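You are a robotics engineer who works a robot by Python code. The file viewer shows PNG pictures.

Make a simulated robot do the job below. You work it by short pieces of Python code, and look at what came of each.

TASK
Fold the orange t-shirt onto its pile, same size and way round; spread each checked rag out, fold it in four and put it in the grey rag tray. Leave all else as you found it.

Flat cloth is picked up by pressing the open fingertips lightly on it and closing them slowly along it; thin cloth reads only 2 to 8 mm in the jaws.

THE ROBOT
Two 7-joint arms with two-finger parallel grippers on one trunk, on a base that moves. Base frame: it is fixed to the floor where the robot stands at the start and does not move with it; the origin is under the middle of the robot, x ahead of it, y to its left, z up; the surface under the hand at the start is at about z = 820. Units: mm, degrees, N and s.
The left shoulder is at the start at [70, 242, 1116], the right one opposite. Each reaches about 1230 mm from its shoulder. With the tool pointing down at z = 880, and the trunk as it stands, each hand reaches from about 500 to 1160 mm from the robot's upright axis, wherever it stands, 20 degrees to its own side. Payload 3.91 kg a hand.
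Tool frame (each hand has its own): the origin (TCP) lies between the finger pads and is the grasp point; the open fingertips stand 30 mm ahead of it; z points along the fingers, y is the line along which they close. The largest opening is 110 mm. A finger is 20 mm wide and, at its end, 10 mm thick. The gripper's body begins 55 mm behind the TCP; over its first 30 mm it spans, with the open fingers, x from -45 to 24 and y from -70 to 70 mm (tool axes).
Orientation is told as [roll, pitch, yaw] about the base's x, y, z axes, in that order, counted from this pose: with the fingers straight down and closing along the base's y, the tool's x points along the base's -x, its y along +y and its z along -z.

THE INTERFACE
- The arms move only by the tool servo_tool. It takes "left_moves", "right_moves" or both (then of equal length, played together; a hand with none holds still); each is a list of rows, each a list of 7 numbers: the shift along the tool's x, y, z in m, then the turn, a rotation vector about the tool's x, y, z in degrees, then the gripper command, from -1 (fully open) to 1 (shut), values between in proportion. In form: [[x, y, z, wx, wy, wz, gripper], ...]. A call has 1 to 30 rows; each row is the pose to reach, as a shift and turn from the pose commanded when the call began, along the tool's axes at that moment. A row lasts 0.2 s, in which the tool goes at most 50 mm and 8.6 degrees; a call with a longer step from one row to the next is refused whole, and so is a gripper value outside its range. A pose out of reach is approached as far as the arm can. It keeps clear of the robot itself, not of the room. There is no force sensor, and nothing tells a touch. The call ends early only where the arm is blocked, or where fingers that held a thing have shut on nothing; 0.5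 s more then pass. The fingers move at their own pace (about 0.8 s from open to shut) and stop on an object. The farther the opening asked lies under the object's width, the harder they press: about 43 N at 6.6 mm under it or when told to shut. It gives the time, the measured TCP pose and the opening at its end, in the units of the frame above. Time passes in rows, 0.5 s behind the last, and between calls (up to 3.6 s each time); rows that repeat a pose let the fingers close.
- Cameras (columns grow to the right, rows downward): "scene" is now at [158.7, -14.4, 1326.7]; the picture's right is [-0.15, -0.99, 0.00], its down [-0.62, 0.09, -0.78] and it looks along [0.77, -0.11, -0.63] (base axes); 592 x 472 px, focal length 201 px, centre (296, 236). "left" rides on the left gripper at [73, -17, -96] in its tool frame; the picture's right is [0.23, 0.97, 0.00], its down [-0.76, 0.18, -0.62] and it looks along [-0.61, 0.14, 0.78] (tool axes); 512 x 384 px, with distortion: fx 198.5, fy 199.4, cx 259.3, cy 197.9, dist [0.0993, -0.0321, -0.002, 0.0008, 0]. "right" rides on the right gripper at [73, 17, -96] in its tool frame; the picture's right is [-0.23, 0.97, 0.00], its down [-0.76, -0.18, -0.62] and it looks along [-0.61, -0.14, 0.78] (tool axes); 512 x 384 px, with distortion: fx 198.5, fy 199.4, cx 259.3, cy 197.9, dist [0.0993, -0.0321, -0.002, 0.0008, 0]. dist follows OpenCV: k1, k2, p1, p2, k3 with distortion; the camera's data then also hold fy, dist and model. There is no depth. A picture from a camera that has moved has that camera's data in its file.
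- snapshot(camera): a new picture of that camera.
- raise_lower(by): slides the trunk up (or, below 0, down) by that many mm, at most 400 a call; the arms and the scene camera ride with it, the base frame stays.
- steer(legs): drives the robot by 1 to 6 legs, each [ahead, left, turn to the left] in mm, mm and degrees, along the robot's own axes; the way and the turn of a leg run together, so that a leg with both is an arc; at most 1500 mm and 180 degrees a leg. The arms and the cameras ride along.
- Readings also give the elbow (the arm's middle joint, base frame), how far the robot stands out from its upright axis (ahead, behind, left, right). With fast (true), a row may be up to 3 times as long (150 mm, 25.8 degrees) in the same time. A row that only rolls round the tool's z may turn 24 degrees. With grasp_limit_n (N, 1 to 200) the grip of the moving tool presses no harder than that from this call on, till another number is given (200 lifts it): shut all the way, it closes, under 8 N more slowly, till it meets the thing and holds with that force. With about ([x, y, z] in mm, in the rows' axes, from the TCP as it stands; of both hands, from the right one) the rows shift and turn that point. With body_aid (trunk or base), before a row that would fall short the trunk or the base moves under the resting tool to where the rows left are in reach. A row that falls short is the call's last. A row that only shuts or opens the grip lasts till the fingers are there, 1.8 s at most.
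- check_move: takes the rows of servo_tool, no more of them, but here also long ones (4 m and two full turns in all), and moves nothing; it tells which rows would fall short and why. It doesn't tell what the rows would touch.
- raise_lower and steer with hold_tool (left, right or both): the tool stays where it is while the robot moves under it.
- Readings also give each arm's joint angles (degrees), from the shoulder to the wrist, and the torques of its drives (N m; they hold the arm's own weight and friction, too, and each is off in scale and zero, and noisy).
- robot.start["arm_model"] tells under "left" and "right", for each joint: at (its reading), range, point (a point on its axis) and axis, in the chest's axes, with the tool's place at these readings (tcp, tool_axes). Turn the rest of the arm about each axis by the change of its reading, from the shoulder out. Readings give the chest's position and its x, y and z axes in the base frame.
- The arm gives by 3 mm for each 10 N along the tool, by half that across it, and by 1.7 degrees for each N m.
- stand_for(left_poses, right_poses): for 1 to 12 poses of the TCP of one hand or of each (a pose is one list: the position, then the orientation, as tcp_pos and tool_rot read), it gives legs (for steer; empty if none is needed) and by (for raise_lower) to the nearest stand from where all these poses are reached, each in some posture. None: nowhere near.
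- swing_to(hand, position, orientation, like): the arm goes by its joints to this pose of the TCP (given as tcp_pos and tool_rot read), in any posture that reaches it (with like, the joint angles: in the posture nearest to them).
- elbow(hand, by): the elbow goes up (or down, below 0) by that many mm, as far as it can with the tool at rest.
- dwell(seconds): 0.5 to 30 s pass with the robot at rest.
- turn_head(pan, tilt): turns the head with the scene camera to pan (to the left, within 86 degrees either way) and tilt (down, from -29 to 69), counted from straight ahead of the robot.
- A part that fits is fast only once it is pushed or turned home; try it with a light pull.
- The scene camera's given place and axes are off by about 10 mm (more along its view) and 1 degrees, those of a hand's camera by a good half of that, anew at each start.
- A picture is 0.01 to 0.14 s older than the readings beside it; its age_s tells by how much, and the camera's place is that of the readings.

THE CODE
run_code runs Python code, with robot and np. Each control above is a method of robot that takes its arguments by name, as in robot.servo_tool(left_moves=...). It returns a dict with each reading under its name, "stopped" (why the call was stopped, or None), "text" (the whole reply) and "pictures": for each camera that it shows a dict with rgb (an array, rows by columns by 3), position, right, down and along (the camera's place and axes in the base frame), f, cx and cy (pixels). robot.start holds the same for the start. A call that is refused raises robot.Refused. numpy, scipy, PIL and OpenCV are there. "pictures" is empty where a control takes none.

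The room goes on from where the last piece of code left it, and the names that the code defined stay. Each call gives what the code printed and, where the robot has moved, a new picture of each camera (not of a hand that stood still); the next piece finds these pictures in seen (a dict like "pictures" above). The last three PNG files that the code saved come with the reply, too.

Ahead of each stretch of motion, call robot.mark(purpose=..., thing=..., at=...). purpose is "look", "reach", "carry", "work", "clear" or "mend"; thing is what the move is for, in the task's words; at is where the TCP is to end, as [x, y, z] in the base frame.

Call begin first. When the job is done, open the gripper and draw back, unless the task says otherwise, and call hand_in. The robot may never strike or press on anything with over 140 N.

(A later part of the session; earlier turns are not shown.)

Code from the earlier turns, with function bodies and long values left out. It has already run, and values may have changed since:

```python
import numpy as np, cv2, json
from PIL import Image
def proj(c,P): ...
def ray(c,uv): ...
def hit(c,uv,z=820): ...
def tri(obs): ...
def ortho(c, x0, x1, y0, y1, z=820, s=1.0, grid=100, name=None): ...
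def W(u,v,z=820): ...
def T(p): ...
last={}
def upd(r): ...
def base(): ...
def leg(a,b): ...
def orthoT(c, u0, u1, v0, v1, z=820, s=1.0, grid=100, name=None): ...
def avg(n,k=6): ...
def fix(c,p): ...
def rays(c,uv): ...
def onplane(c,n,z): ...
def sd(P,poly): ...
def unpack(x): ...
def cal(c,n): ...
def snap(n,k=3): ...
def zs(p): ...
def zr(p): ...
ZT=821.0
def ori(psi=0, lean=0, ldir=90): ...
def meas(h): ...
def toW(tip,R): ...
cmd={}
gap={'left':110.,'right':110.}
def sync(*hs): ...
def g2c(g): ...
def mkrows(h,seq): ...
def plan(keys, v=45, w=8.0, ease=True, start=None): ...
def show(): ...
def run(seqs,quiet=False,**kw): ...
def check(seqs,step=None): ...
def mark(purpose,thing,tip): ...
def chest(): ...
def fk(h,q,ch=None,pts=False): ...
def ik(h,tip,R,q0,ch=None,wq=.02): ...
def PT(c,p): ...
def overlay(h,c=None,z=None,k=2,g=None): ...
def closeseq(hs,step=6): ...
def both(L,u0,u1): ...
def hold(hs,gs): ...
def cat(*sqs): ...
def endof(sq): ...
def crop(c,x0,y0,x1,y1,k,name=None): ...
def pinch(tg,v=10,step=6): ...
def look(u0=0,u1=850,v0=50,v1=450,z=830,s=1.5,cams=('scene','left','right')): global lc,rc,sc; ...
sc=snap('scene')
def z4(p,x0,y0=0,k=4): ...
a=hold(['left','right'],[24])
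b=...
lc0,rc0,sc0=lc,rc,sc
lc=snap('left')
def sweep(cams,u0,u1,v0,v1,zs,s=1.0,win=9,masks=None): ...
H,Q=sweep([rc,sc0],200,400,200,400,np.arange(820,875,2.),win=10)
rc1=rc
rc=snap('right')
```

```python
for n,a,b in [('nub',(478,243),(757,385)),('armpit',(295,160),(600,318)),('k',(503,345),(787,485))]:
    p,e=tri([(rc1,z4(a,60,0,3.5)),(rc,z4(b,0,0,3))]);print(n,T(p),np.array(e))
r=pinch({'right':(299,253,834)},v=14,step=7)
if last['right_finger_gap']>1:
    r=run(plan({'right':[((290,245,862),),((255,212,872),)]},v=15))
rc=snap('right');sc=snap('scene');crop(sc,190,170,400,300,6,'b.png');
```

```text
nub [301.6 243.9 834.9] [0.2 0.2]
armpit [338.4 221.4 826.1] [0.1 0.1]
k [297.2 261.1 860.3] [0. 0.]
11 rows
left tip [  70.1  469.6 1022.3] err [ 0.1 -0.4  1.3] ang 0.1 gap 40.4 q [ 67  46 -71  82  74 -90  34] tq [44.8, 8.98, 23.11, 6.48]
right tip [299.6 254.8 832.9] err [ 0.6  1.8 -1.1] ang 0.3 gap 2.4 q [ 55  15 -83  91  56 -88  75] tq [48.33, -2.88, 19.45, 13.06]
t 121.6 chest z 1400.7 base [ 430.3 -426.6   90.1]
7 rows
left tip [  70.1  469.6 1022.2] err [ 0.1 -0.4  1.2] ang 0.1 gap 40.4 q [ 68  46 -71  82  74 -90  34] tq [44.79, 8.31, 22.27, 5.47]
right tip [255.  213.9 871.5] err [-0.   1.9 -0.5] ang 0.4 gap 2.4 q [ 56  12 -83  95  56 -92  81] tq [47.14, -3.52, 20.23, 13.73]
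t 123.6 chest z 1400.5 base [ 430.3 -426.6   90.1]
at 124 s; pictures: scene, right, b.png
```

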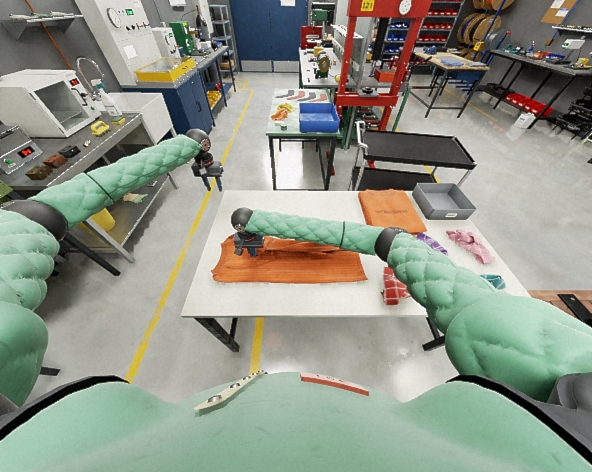

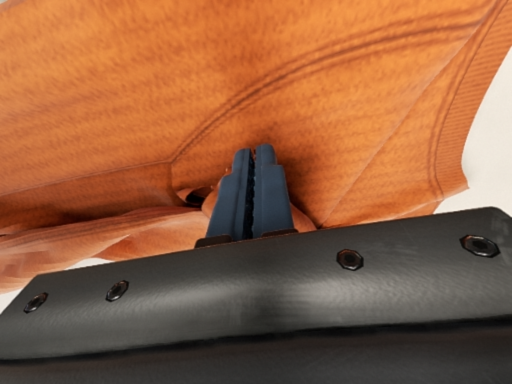

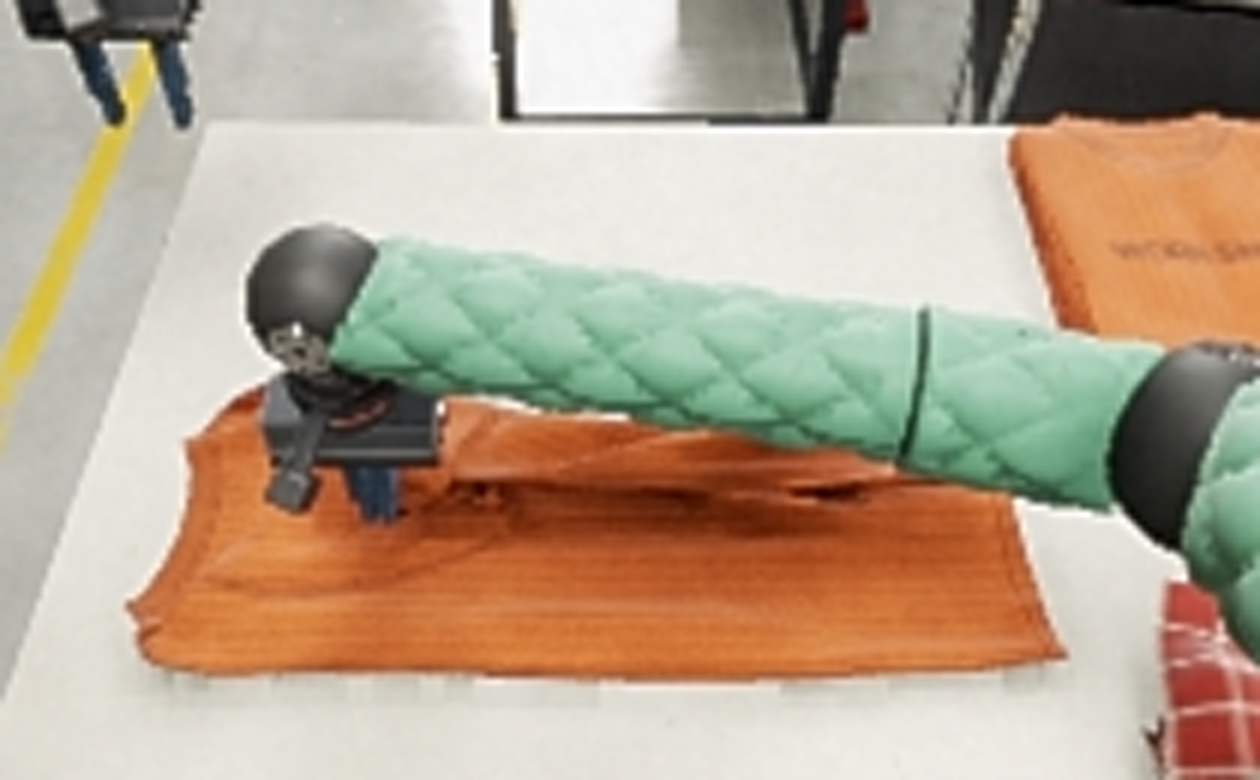

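```python
look(s=1.3,v1=450,cams=('scene','right'));crop(rc,0,60,340,300,4,'c.png');
```

```text
at 124 s; pictures: a.png, c.png
```

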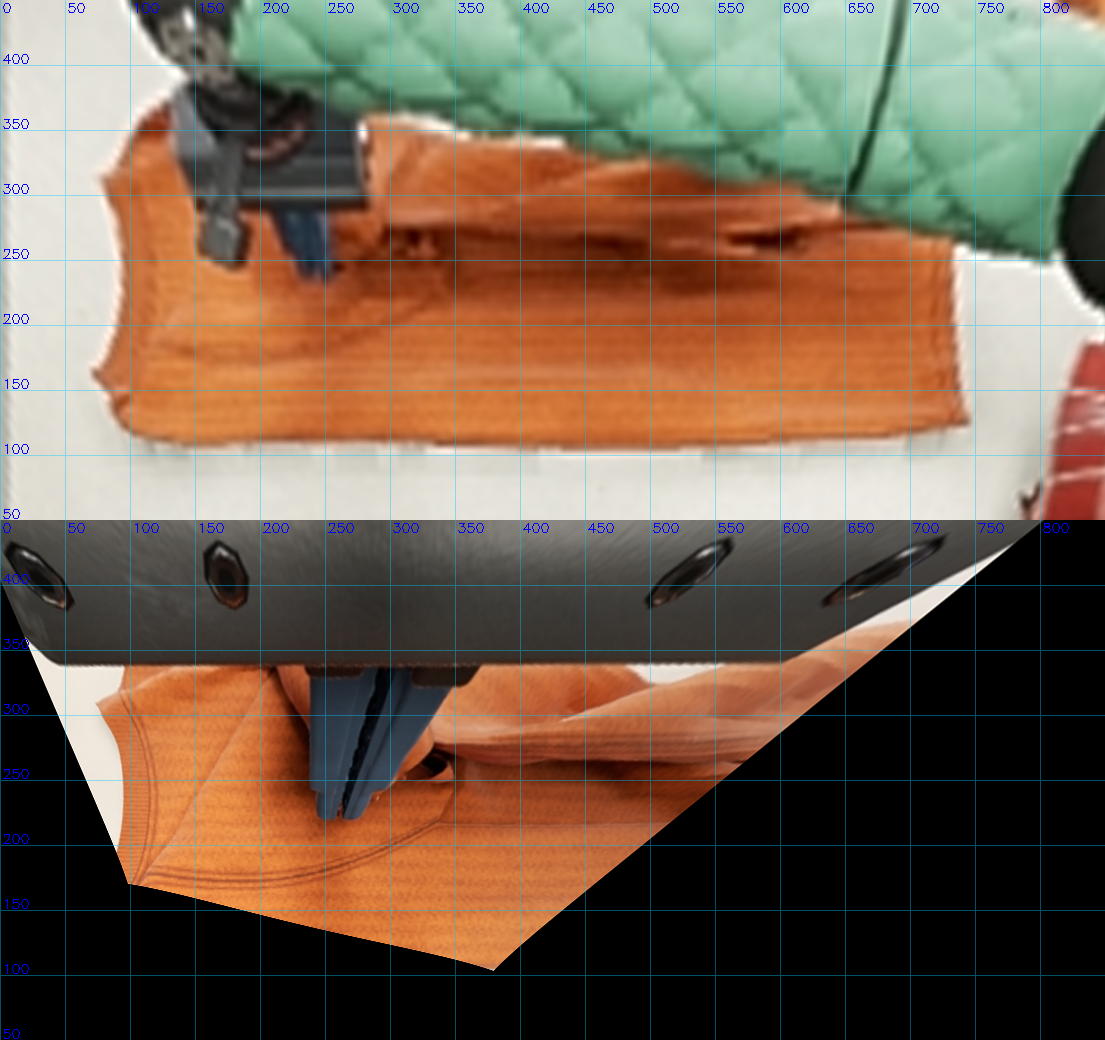

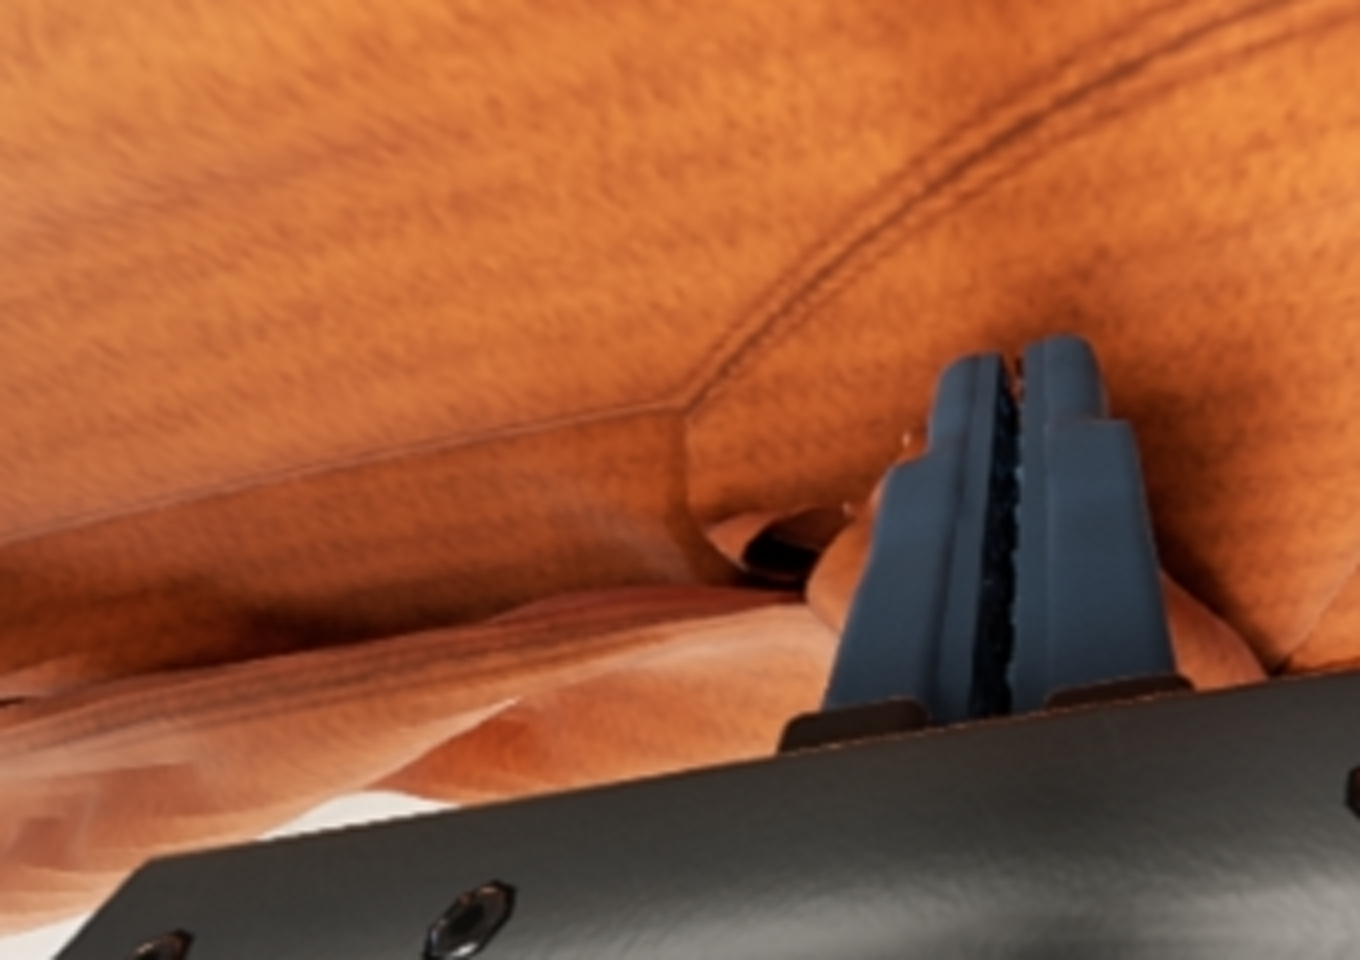

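```python
mark("mend","orange t-shirt",(728,130,ZT))
a=hold(['right'],[26]);a['left']=[(cmd['left'][0],cmd['left'][1],gap['left'])]
b=plan({'right':[((262,200,930),None,42),((560,140,990),ori(55)),((726,134,900),ori(90)),((726,134,ZT+40),)],'left':[((68,440,1020),ori(-8),42),((60,230,990),ori(-55)),((108,126,900),ori(-90)),((108,124,ZT+40),)]},v=[30,48,48,30],start=endof(a))
r=run(cat(a,b))
look(s=1.3,v1=450,cams=('scene',))
Image.fromarray(overlay('left',lc,k=3)[:850]).save('b.png');Image.fromarray(overlay('right',rc,k=3)[:850]).save('c.png')
```

```text
18 rows
left tip [108.8 123.  862.4] err [ 0.8 -1.   1.4] ang 0.1 gap 40.4 q [ 52  65 -85 122  60 -74 -30] tq [24.95, 17.49, 19.71, 9.94]
right tip [725.5 134.5 861.1] err [-0.5  0.5  0.1] ang 0.5 gap 42.4 q [ 58  62 -92 121  61 -73 -26] tq [33.02, 14.37, 18.35, 11.45]
t 129.3 chest z 1401.4 base [ 430.3 -426.6   90.1]
at 129 s; pictures: scene, right, left, a.png, b.png, c.png
```

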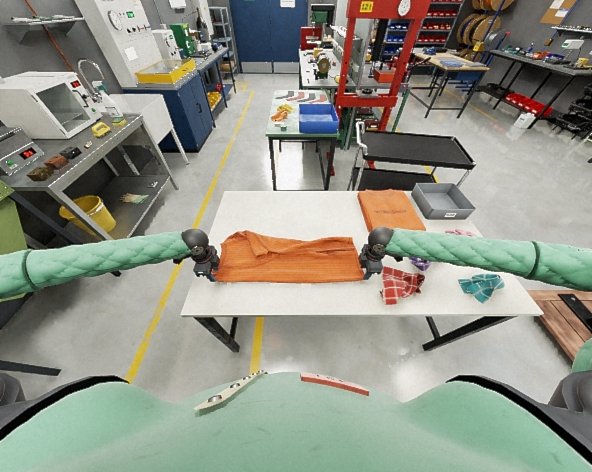

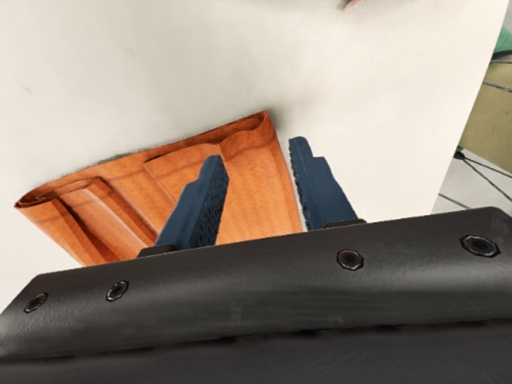

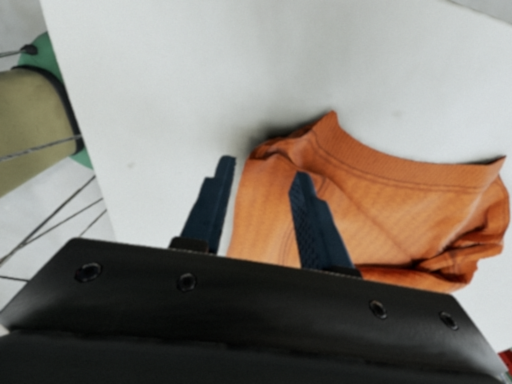

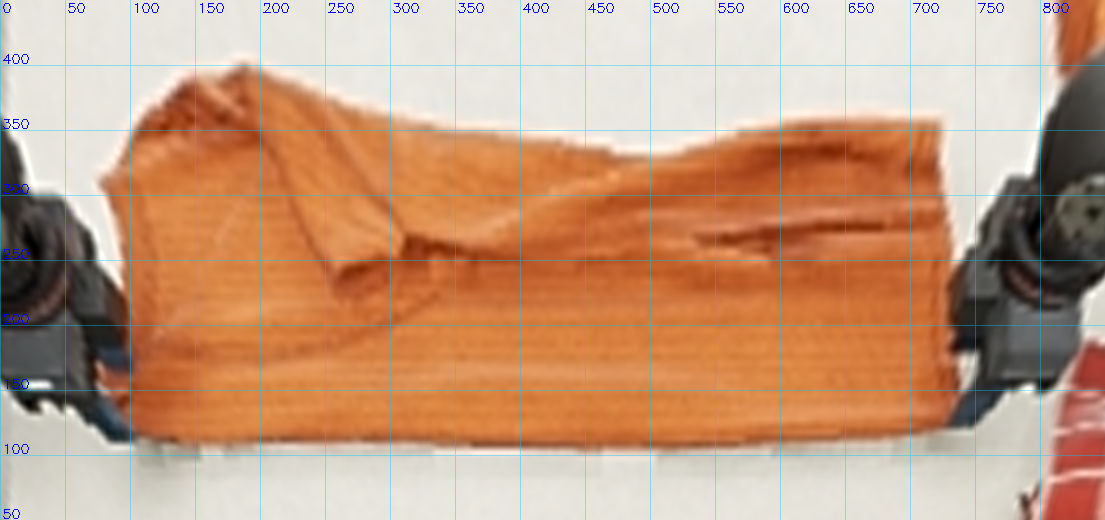

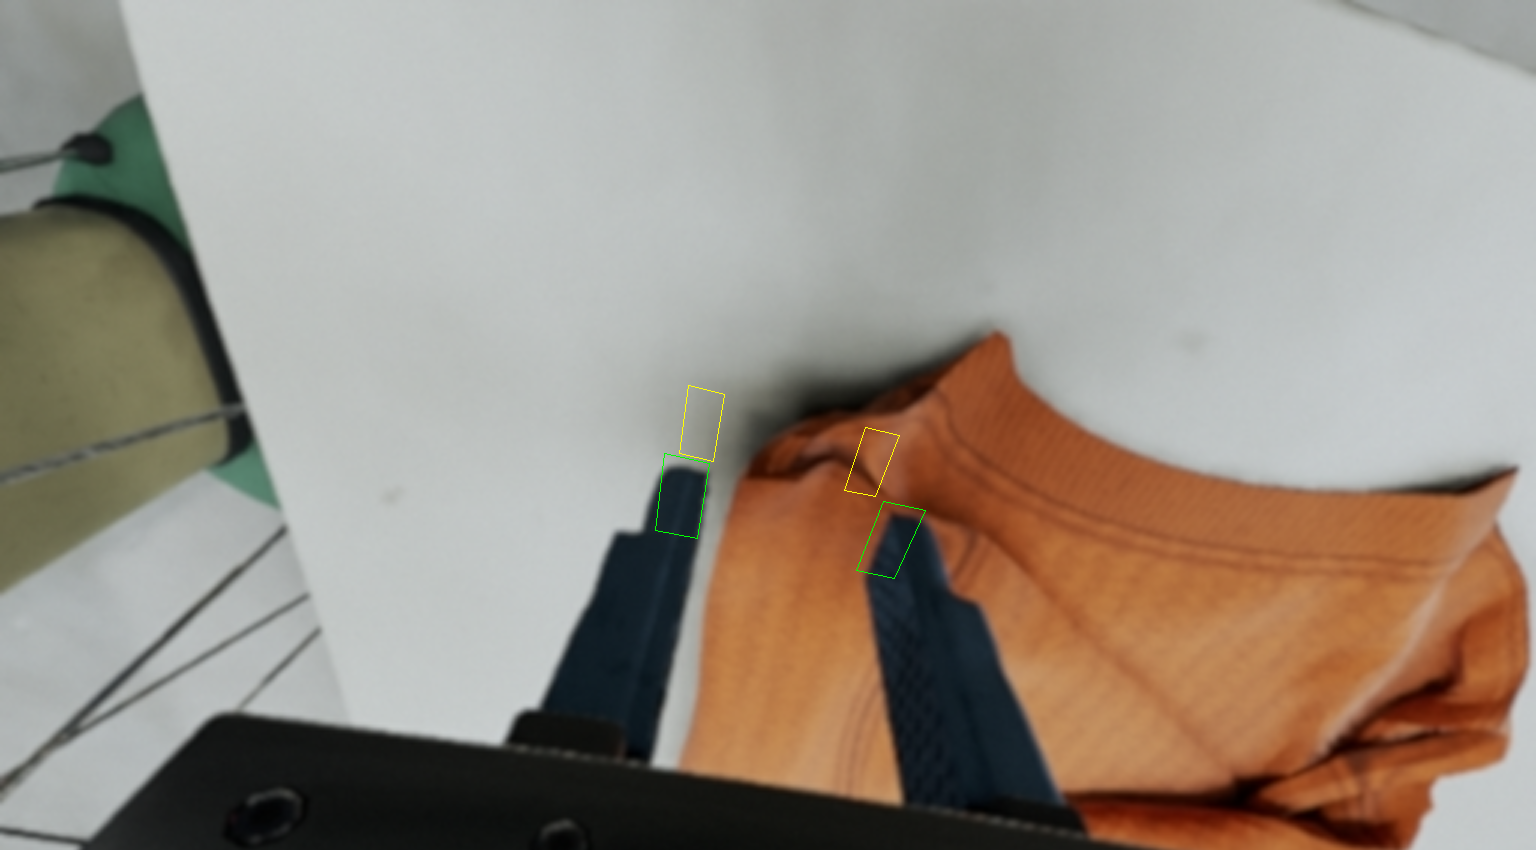

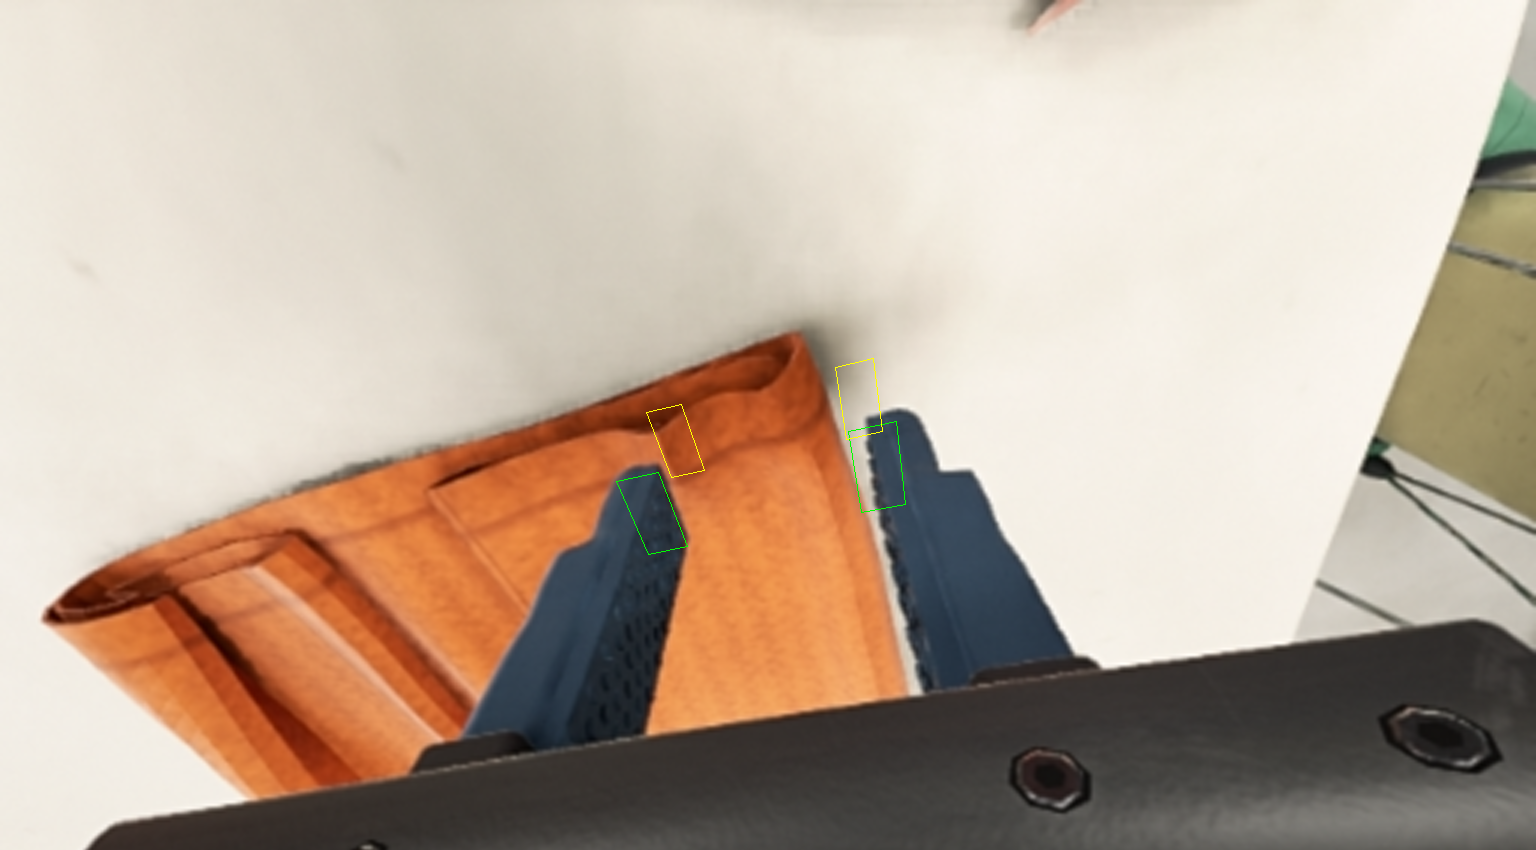

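```python
r=pinch({'left':(122,128,ZT-.5),'right':(721,137,ZT)},v=12)
```

```text
13 rows
left tip [123.2 127.  823.5] err [ 1.2 -1.   3. ] ang 0.1 gap 3.6 q [ 50  62 -86 119  57 -72 -28] tq [23.62, 18.18, 17.21, 8.68]
right tip [720.3 137.9 823.7] err [-0.7  0.9  2.7] ang 0.2 gap 6.0 q [ 57  60 -94 118  58 -70 -26] tq [28.26, 14.84, 13.86, 9.46]
t 142.8 chest z 1400.4 base [ 430.3 -426.6   90.1]
at 143 s; pictures: scene, right, left
```

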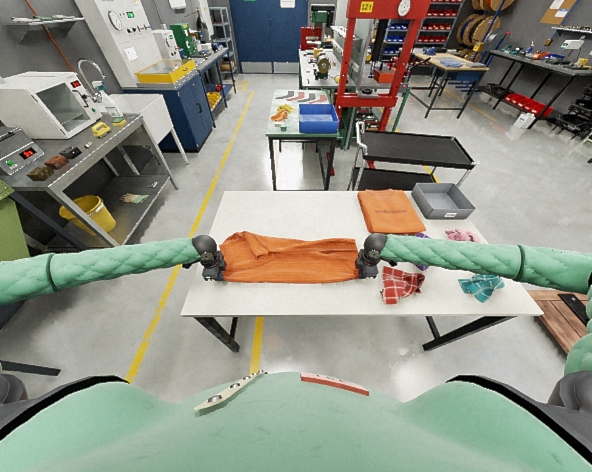

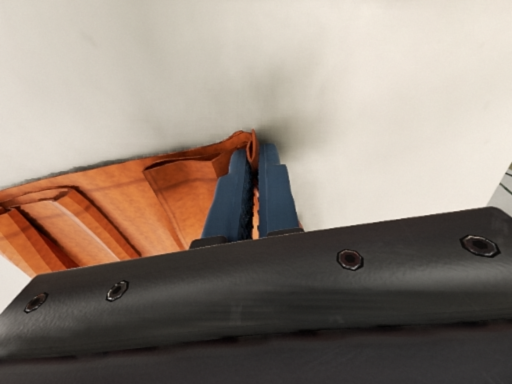

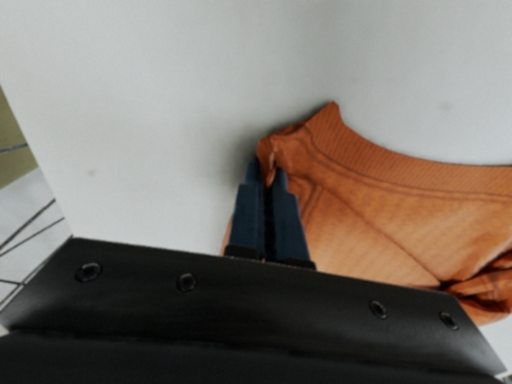

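```python
L=[(135,60,0),(230,250,0),(420,450,3),(670,535,12)]
sq=plan({'left':[((120-2*i,v,ZT+z),ori(-90,a,90)) for i,(v,z,a) in enumerate(L)],'right':[((722+i,v+(8 if i==0 else 0),ZT+z),ori(90,a,90)) for i,(v,z,a) in enumerate(L)]},v=[18,32,35,35])
check(sq);r=run(sq)
sc=snap('scene');crop(sc,150,40,450,270,4,'a.png');
```

```text
27 rows: every row is in reach
27 rows
left tip [ 115.3  669.5 1357.7] err [ 1.3 -0.5  1.7] ang 0.5 gap 3.6 q [ 94  27 -71  49  74 -96 -70] tq [57.1, -0.05, 18.4, 5.68]
right tip [ 726.2  671.7 1355.3] err [ 1.2  1.7 -0.7] ang 0.3 gap 5.2 q [ 96  26 -77  48  79 -93 -68] tq [66.02, 0.17, 17.11, 5.85]
t 150.0 chest z 1400.0 base [ 430.3 -426.6   90.1]
at 151 s; pictures: scene, right, left, a.png
```

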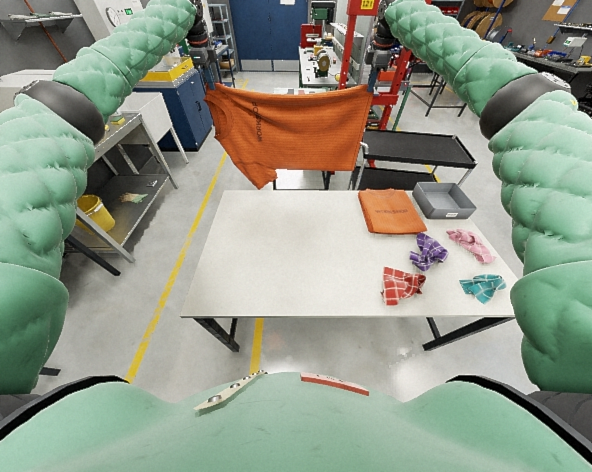

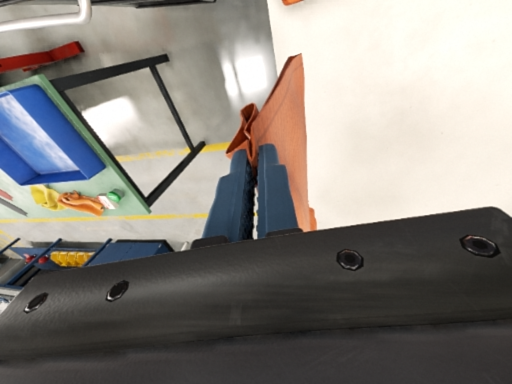

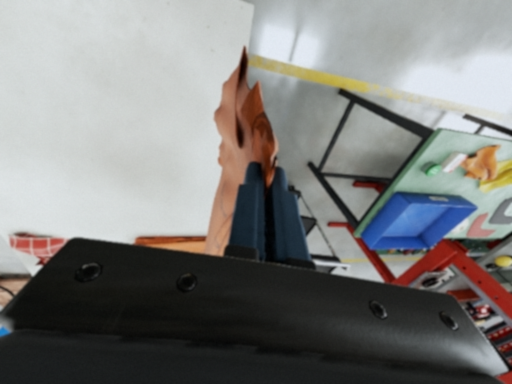

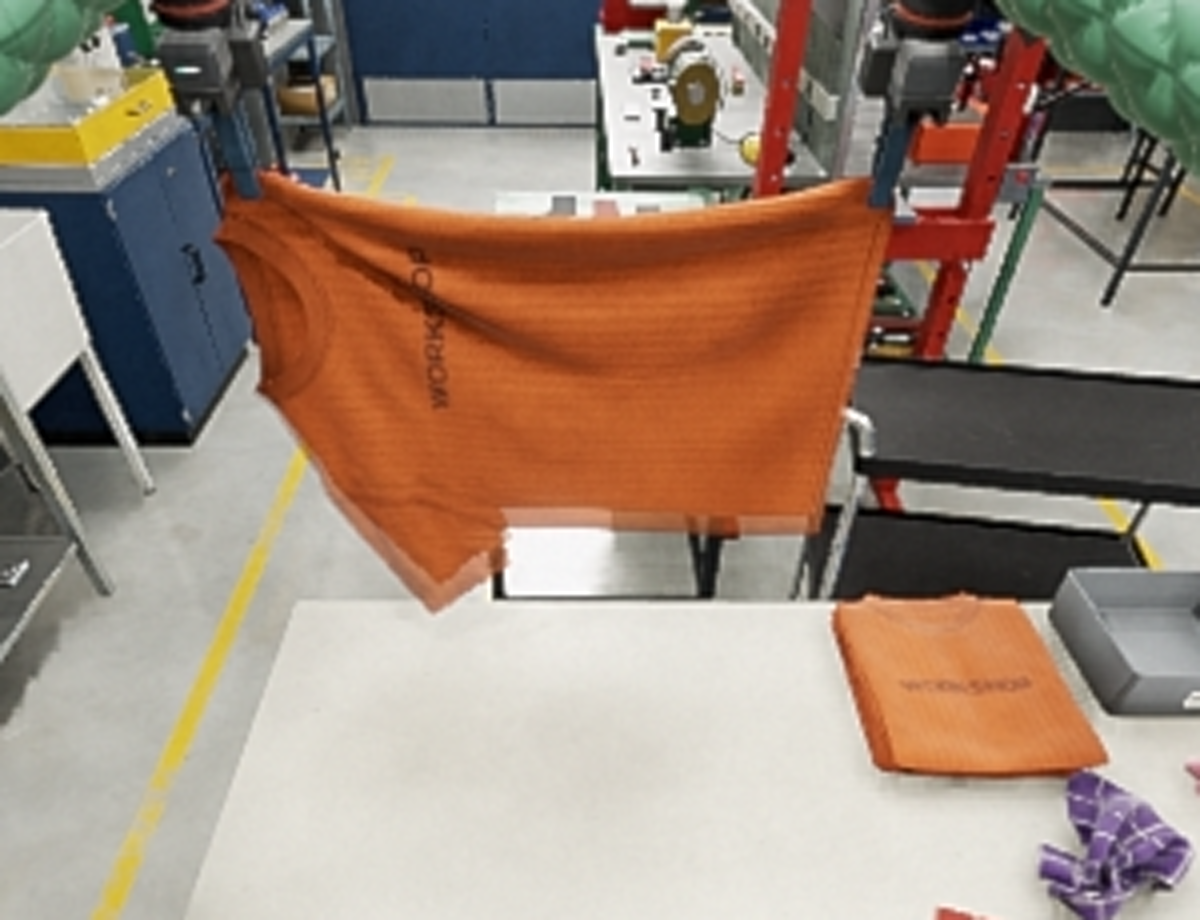

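```python
sc=snap('scene');A=crop(sc,150,40,450,270,3)
L=[(675,520,12),(615,488,12),(520,452,15),(335,305,25),(185,140,35),(112,45,41),(55,17,42)]
sq=plan({'left':[((104,v,ZT+z),ori(-90,a,90)) for i,(v,z,a) in enumerate(L)],'right':[((729,v,ZT+z),ori(90,a,90)) for i,(v,z,a) in enumerate(L)]},v=[15,30,35,35,35,30,20])
check(sq);r=run(sq)
look(0,850,0,650,z=823,s=1.3,cams=('scene',));Image.fromarray(np.vstack([A,crop(sc,170,190,395,320,4)])).save('b.png')
```

```text
29 rows: every row is in reach
29 rows
left tip [105.1  53.6 839. ] err [ 1.1 -1.4  1. ] ang 0.2 gap 3.6 q [ 32  72 -89 134 -10 -62   4] tq [13.37, 26.01, 13.76, 13.79]
right tip [728.   55.2 838.1] err [-1.   0.2  0.1] ang 0.4 gap 5.2 q [ 40  69 -97 134 -10 -66   7] tq [20.2, 21.54, 12.89, 15.15]
t 159.9 chest z 1401.4 base [ 430.3 -426.6   90.1]
at 160 s; pictures: scene, right, left, a.png, b.png
```

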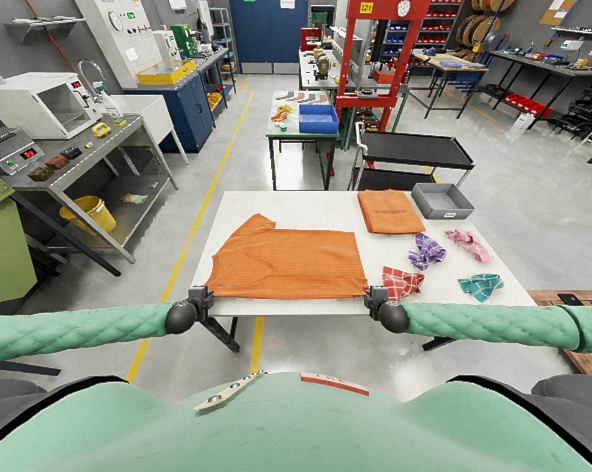

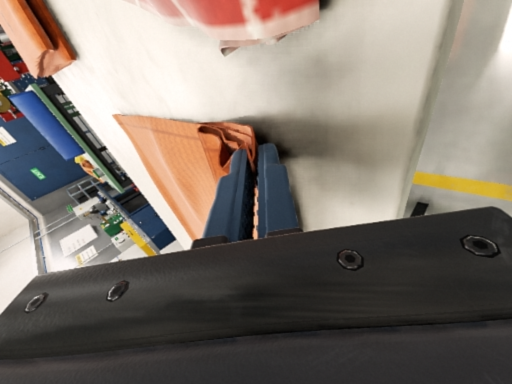

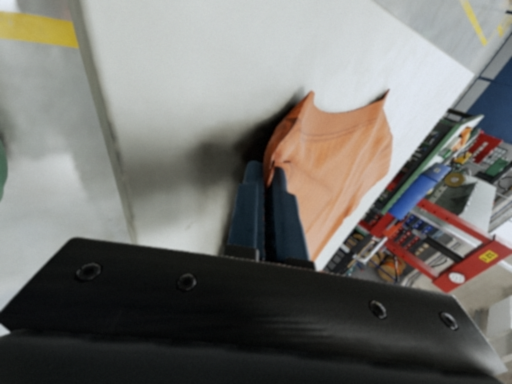

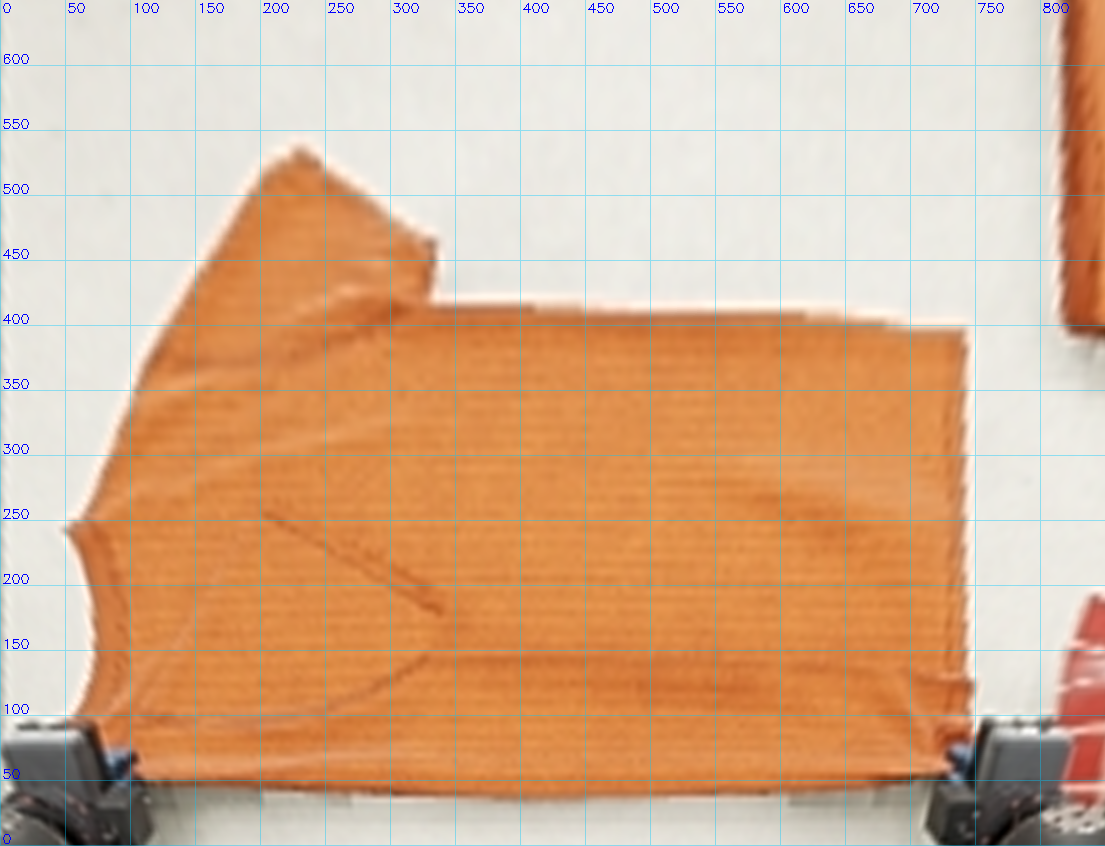

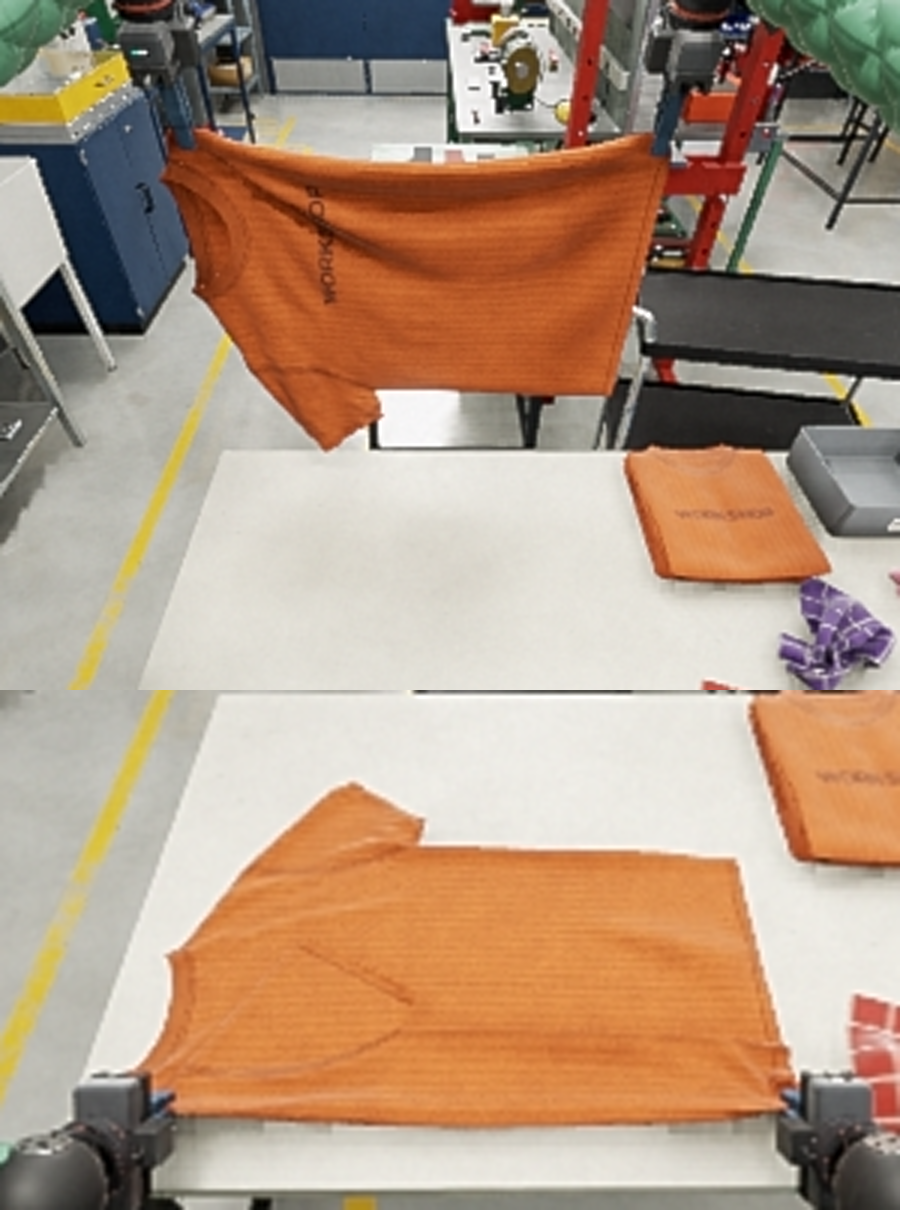

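```python
mark("reach","orange t-shirt",(285,470,ZT))
a=hold(['left','right'],[26])
b=plan({'left':[((102,18,ZT+33),),((110,20,ZT+110),ori(-90,30,90),40),((270,440,ZT+120),ori(-90),38)],'right':[((731,18,ZT+33),),((731,20,ZT+110),ori(90,30,90),40),((728,360,ZT+120),ori(90),38)]},v=[15,35,45],start=endof(a))
r=run(cat(a,b))
look(0,850,0,650,z=823,s=1.3,cams=('scene',))
Image.fromarray(np.hstack([orthoT(lc,100,400,300,580,z=824,s=2.5,grid=50),orthoT(rc,500,800,220,500,z=824,s=2.5,grid=50)])).save('b.png')
```

```text
18 rows
left tip [111.7  20.8 925.6] err [-158.3 -419.2  -15.4] ang 30.2 gap 25.6 q [ 39  77 -86 144  13 -68  -6] tq [11.81, 23.27, 13.66, 12.39]
right tip [730.7  22.9 922.8] err [   2.7 -337.1  -18.2] ang 30.3 gap 26.0 q [ 47  75 -95 144  12 -70  -3] tq [18.83, 20.34, 13.34, 14.98]
t 162.3 chest z 1400.7 base [ 430.3 -426.6   90.1]
at 162 s; pictures: scene, right, left, a.png, b.png
```

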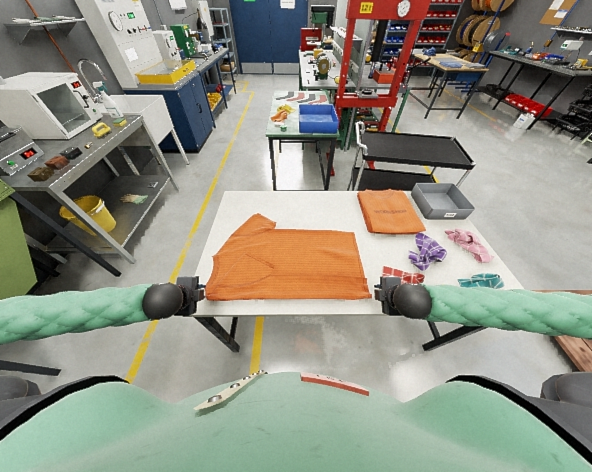

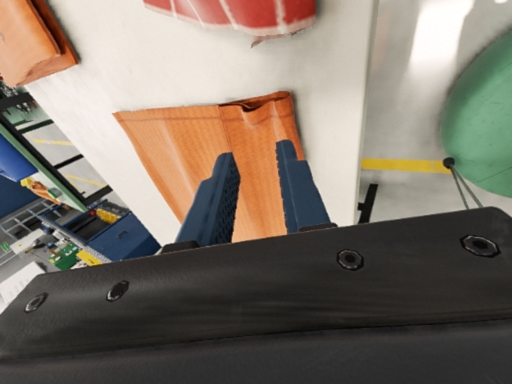

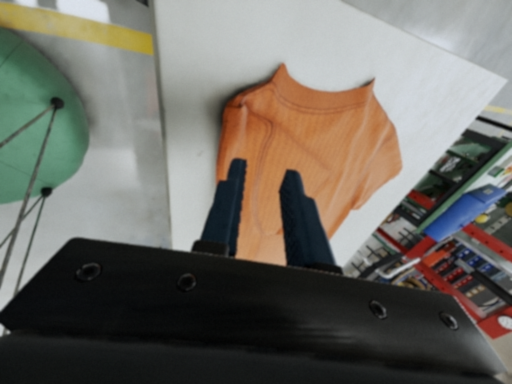

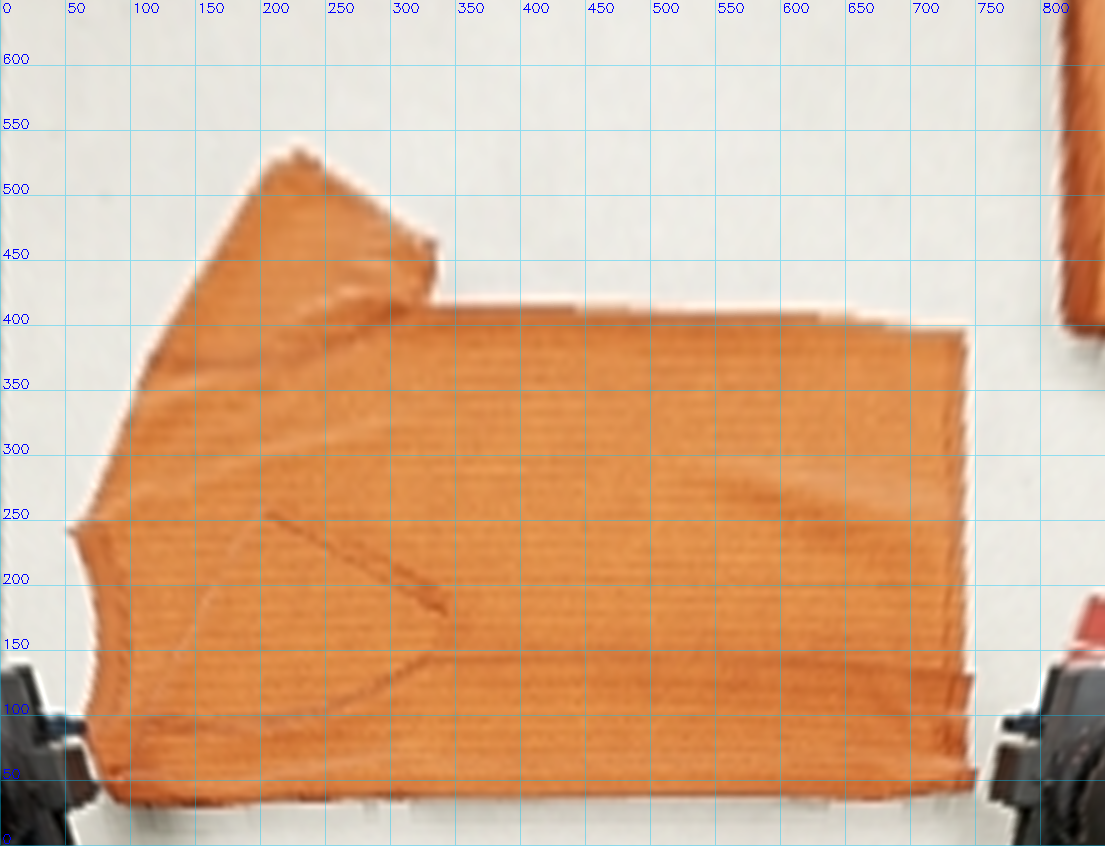

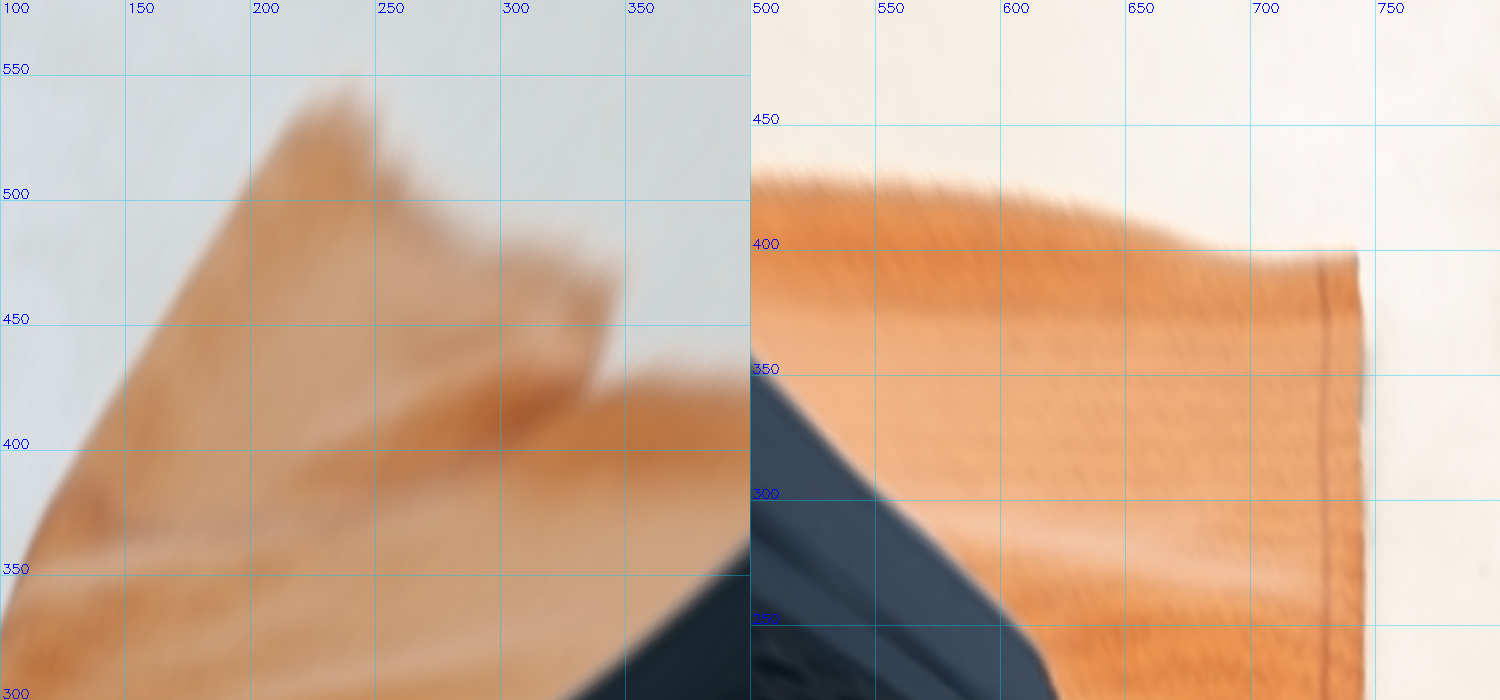

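```python
print(r['text'][:400])
def run(seqs,quiet=False,pre=True,**kw):
    n=len(next(iter(seqs.values())));k=int(np.ceil(n/30));sz=int(np.ceil(n/k))
    if pre:
        idx=np.unique(np.linspace(0,n-1,min(n,30)).round().astype(int))
        t=robot.check_move(**{h+'_moves':mkrows(h,[s[i] for i in idx]) for h,s in seqs.items()})['text']
        if 'every row is in reach' not in t: raise RuntimeError('precheck (%d rows): '%n+t)
    for i in range(0,n,sz):
        a={h+'_moves':mkrows(h,s[i:i+sz]) for h,s in seqs.items()}
        r=upd(robot.servo_tool(**a,**kw))
        for h,s in seqs.items():
            e=s[i:i+sz][-1];cmd[h]=(np.array(e[0],float),e[1]);gap[h]=e[2]
        bad=max(np.linalg.norm(meas(h)[0]-cmd[h][0]) for h in seqs)>12
        if r['stopped'] or bad:
            print('STOPPED',r['stopped'],r['text'][:300]);show();sync(*seqs);raise RuntimeError('stopped')
    if not quiet: print(n,'rows');show()
    return r
sync();gap.update(left=26.,right=26.)
r=run(plan({'left':[((140,120,ZT+130),ori(-90,18,90),40),((270,460,ZT+110),ori(-90),38)],'right':[((731,110,ZT+130),ori(90,18,90),40),((728,370,ZT+110),ori(90),38)]}))
look(0,850,0,650,z=823,s=1.3,cams=('scene',))
Image.fromarray(np.hstack([orthoT(lc,100,400,300,580,z=824,s=2.5,grid=50),orthoT(rc,500,800,220,500,z=824,s=2.5,grid=50)])).save('b.png')
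```

```text
clock: 162.3
left_tcp_pos: [832.2, -381.6, 951.5]
left_tool_rot: [30.2, 0.1, 11.8]
left_finger_gap: 25.6
left_joint angles: [39.0, 77.4, -86.3, 144.3, 13.2, -67.7, -5.9]
left_joint torques: [11.81, 23.27, 13.66, 12.39, -0.26, 0.01, 0.21]
left_elbow: [451.0, -728.0, 1283.0]
left hand out of reach, approached as far as the arm can: row 7 (row 7: joint 4 at its end (1 is at the shoulder); short by 9.
12 rows
left tip [269.3 459.7 930.4] err [-0.7 -0.3 -0.6] ang 0.2 gap 37.6 q [ 66  32 -78  81  70 -85 -43] tq [47.6, 4.9, 22.99, 7.72]
right tip [727.  369.9 930.8] err [-1.  -0.1 -0.2] ang 0.4 gap 38.0 q [ 68  50 -86  96  74 -78 -43] tq [48.25, 9.12, 22.07, 8.27]
t 166.3 chest z 1400.8 base [ 430.3 -426.5   90.1]
at 166 s; pictures: scene, right, left, a.png, b.png
```

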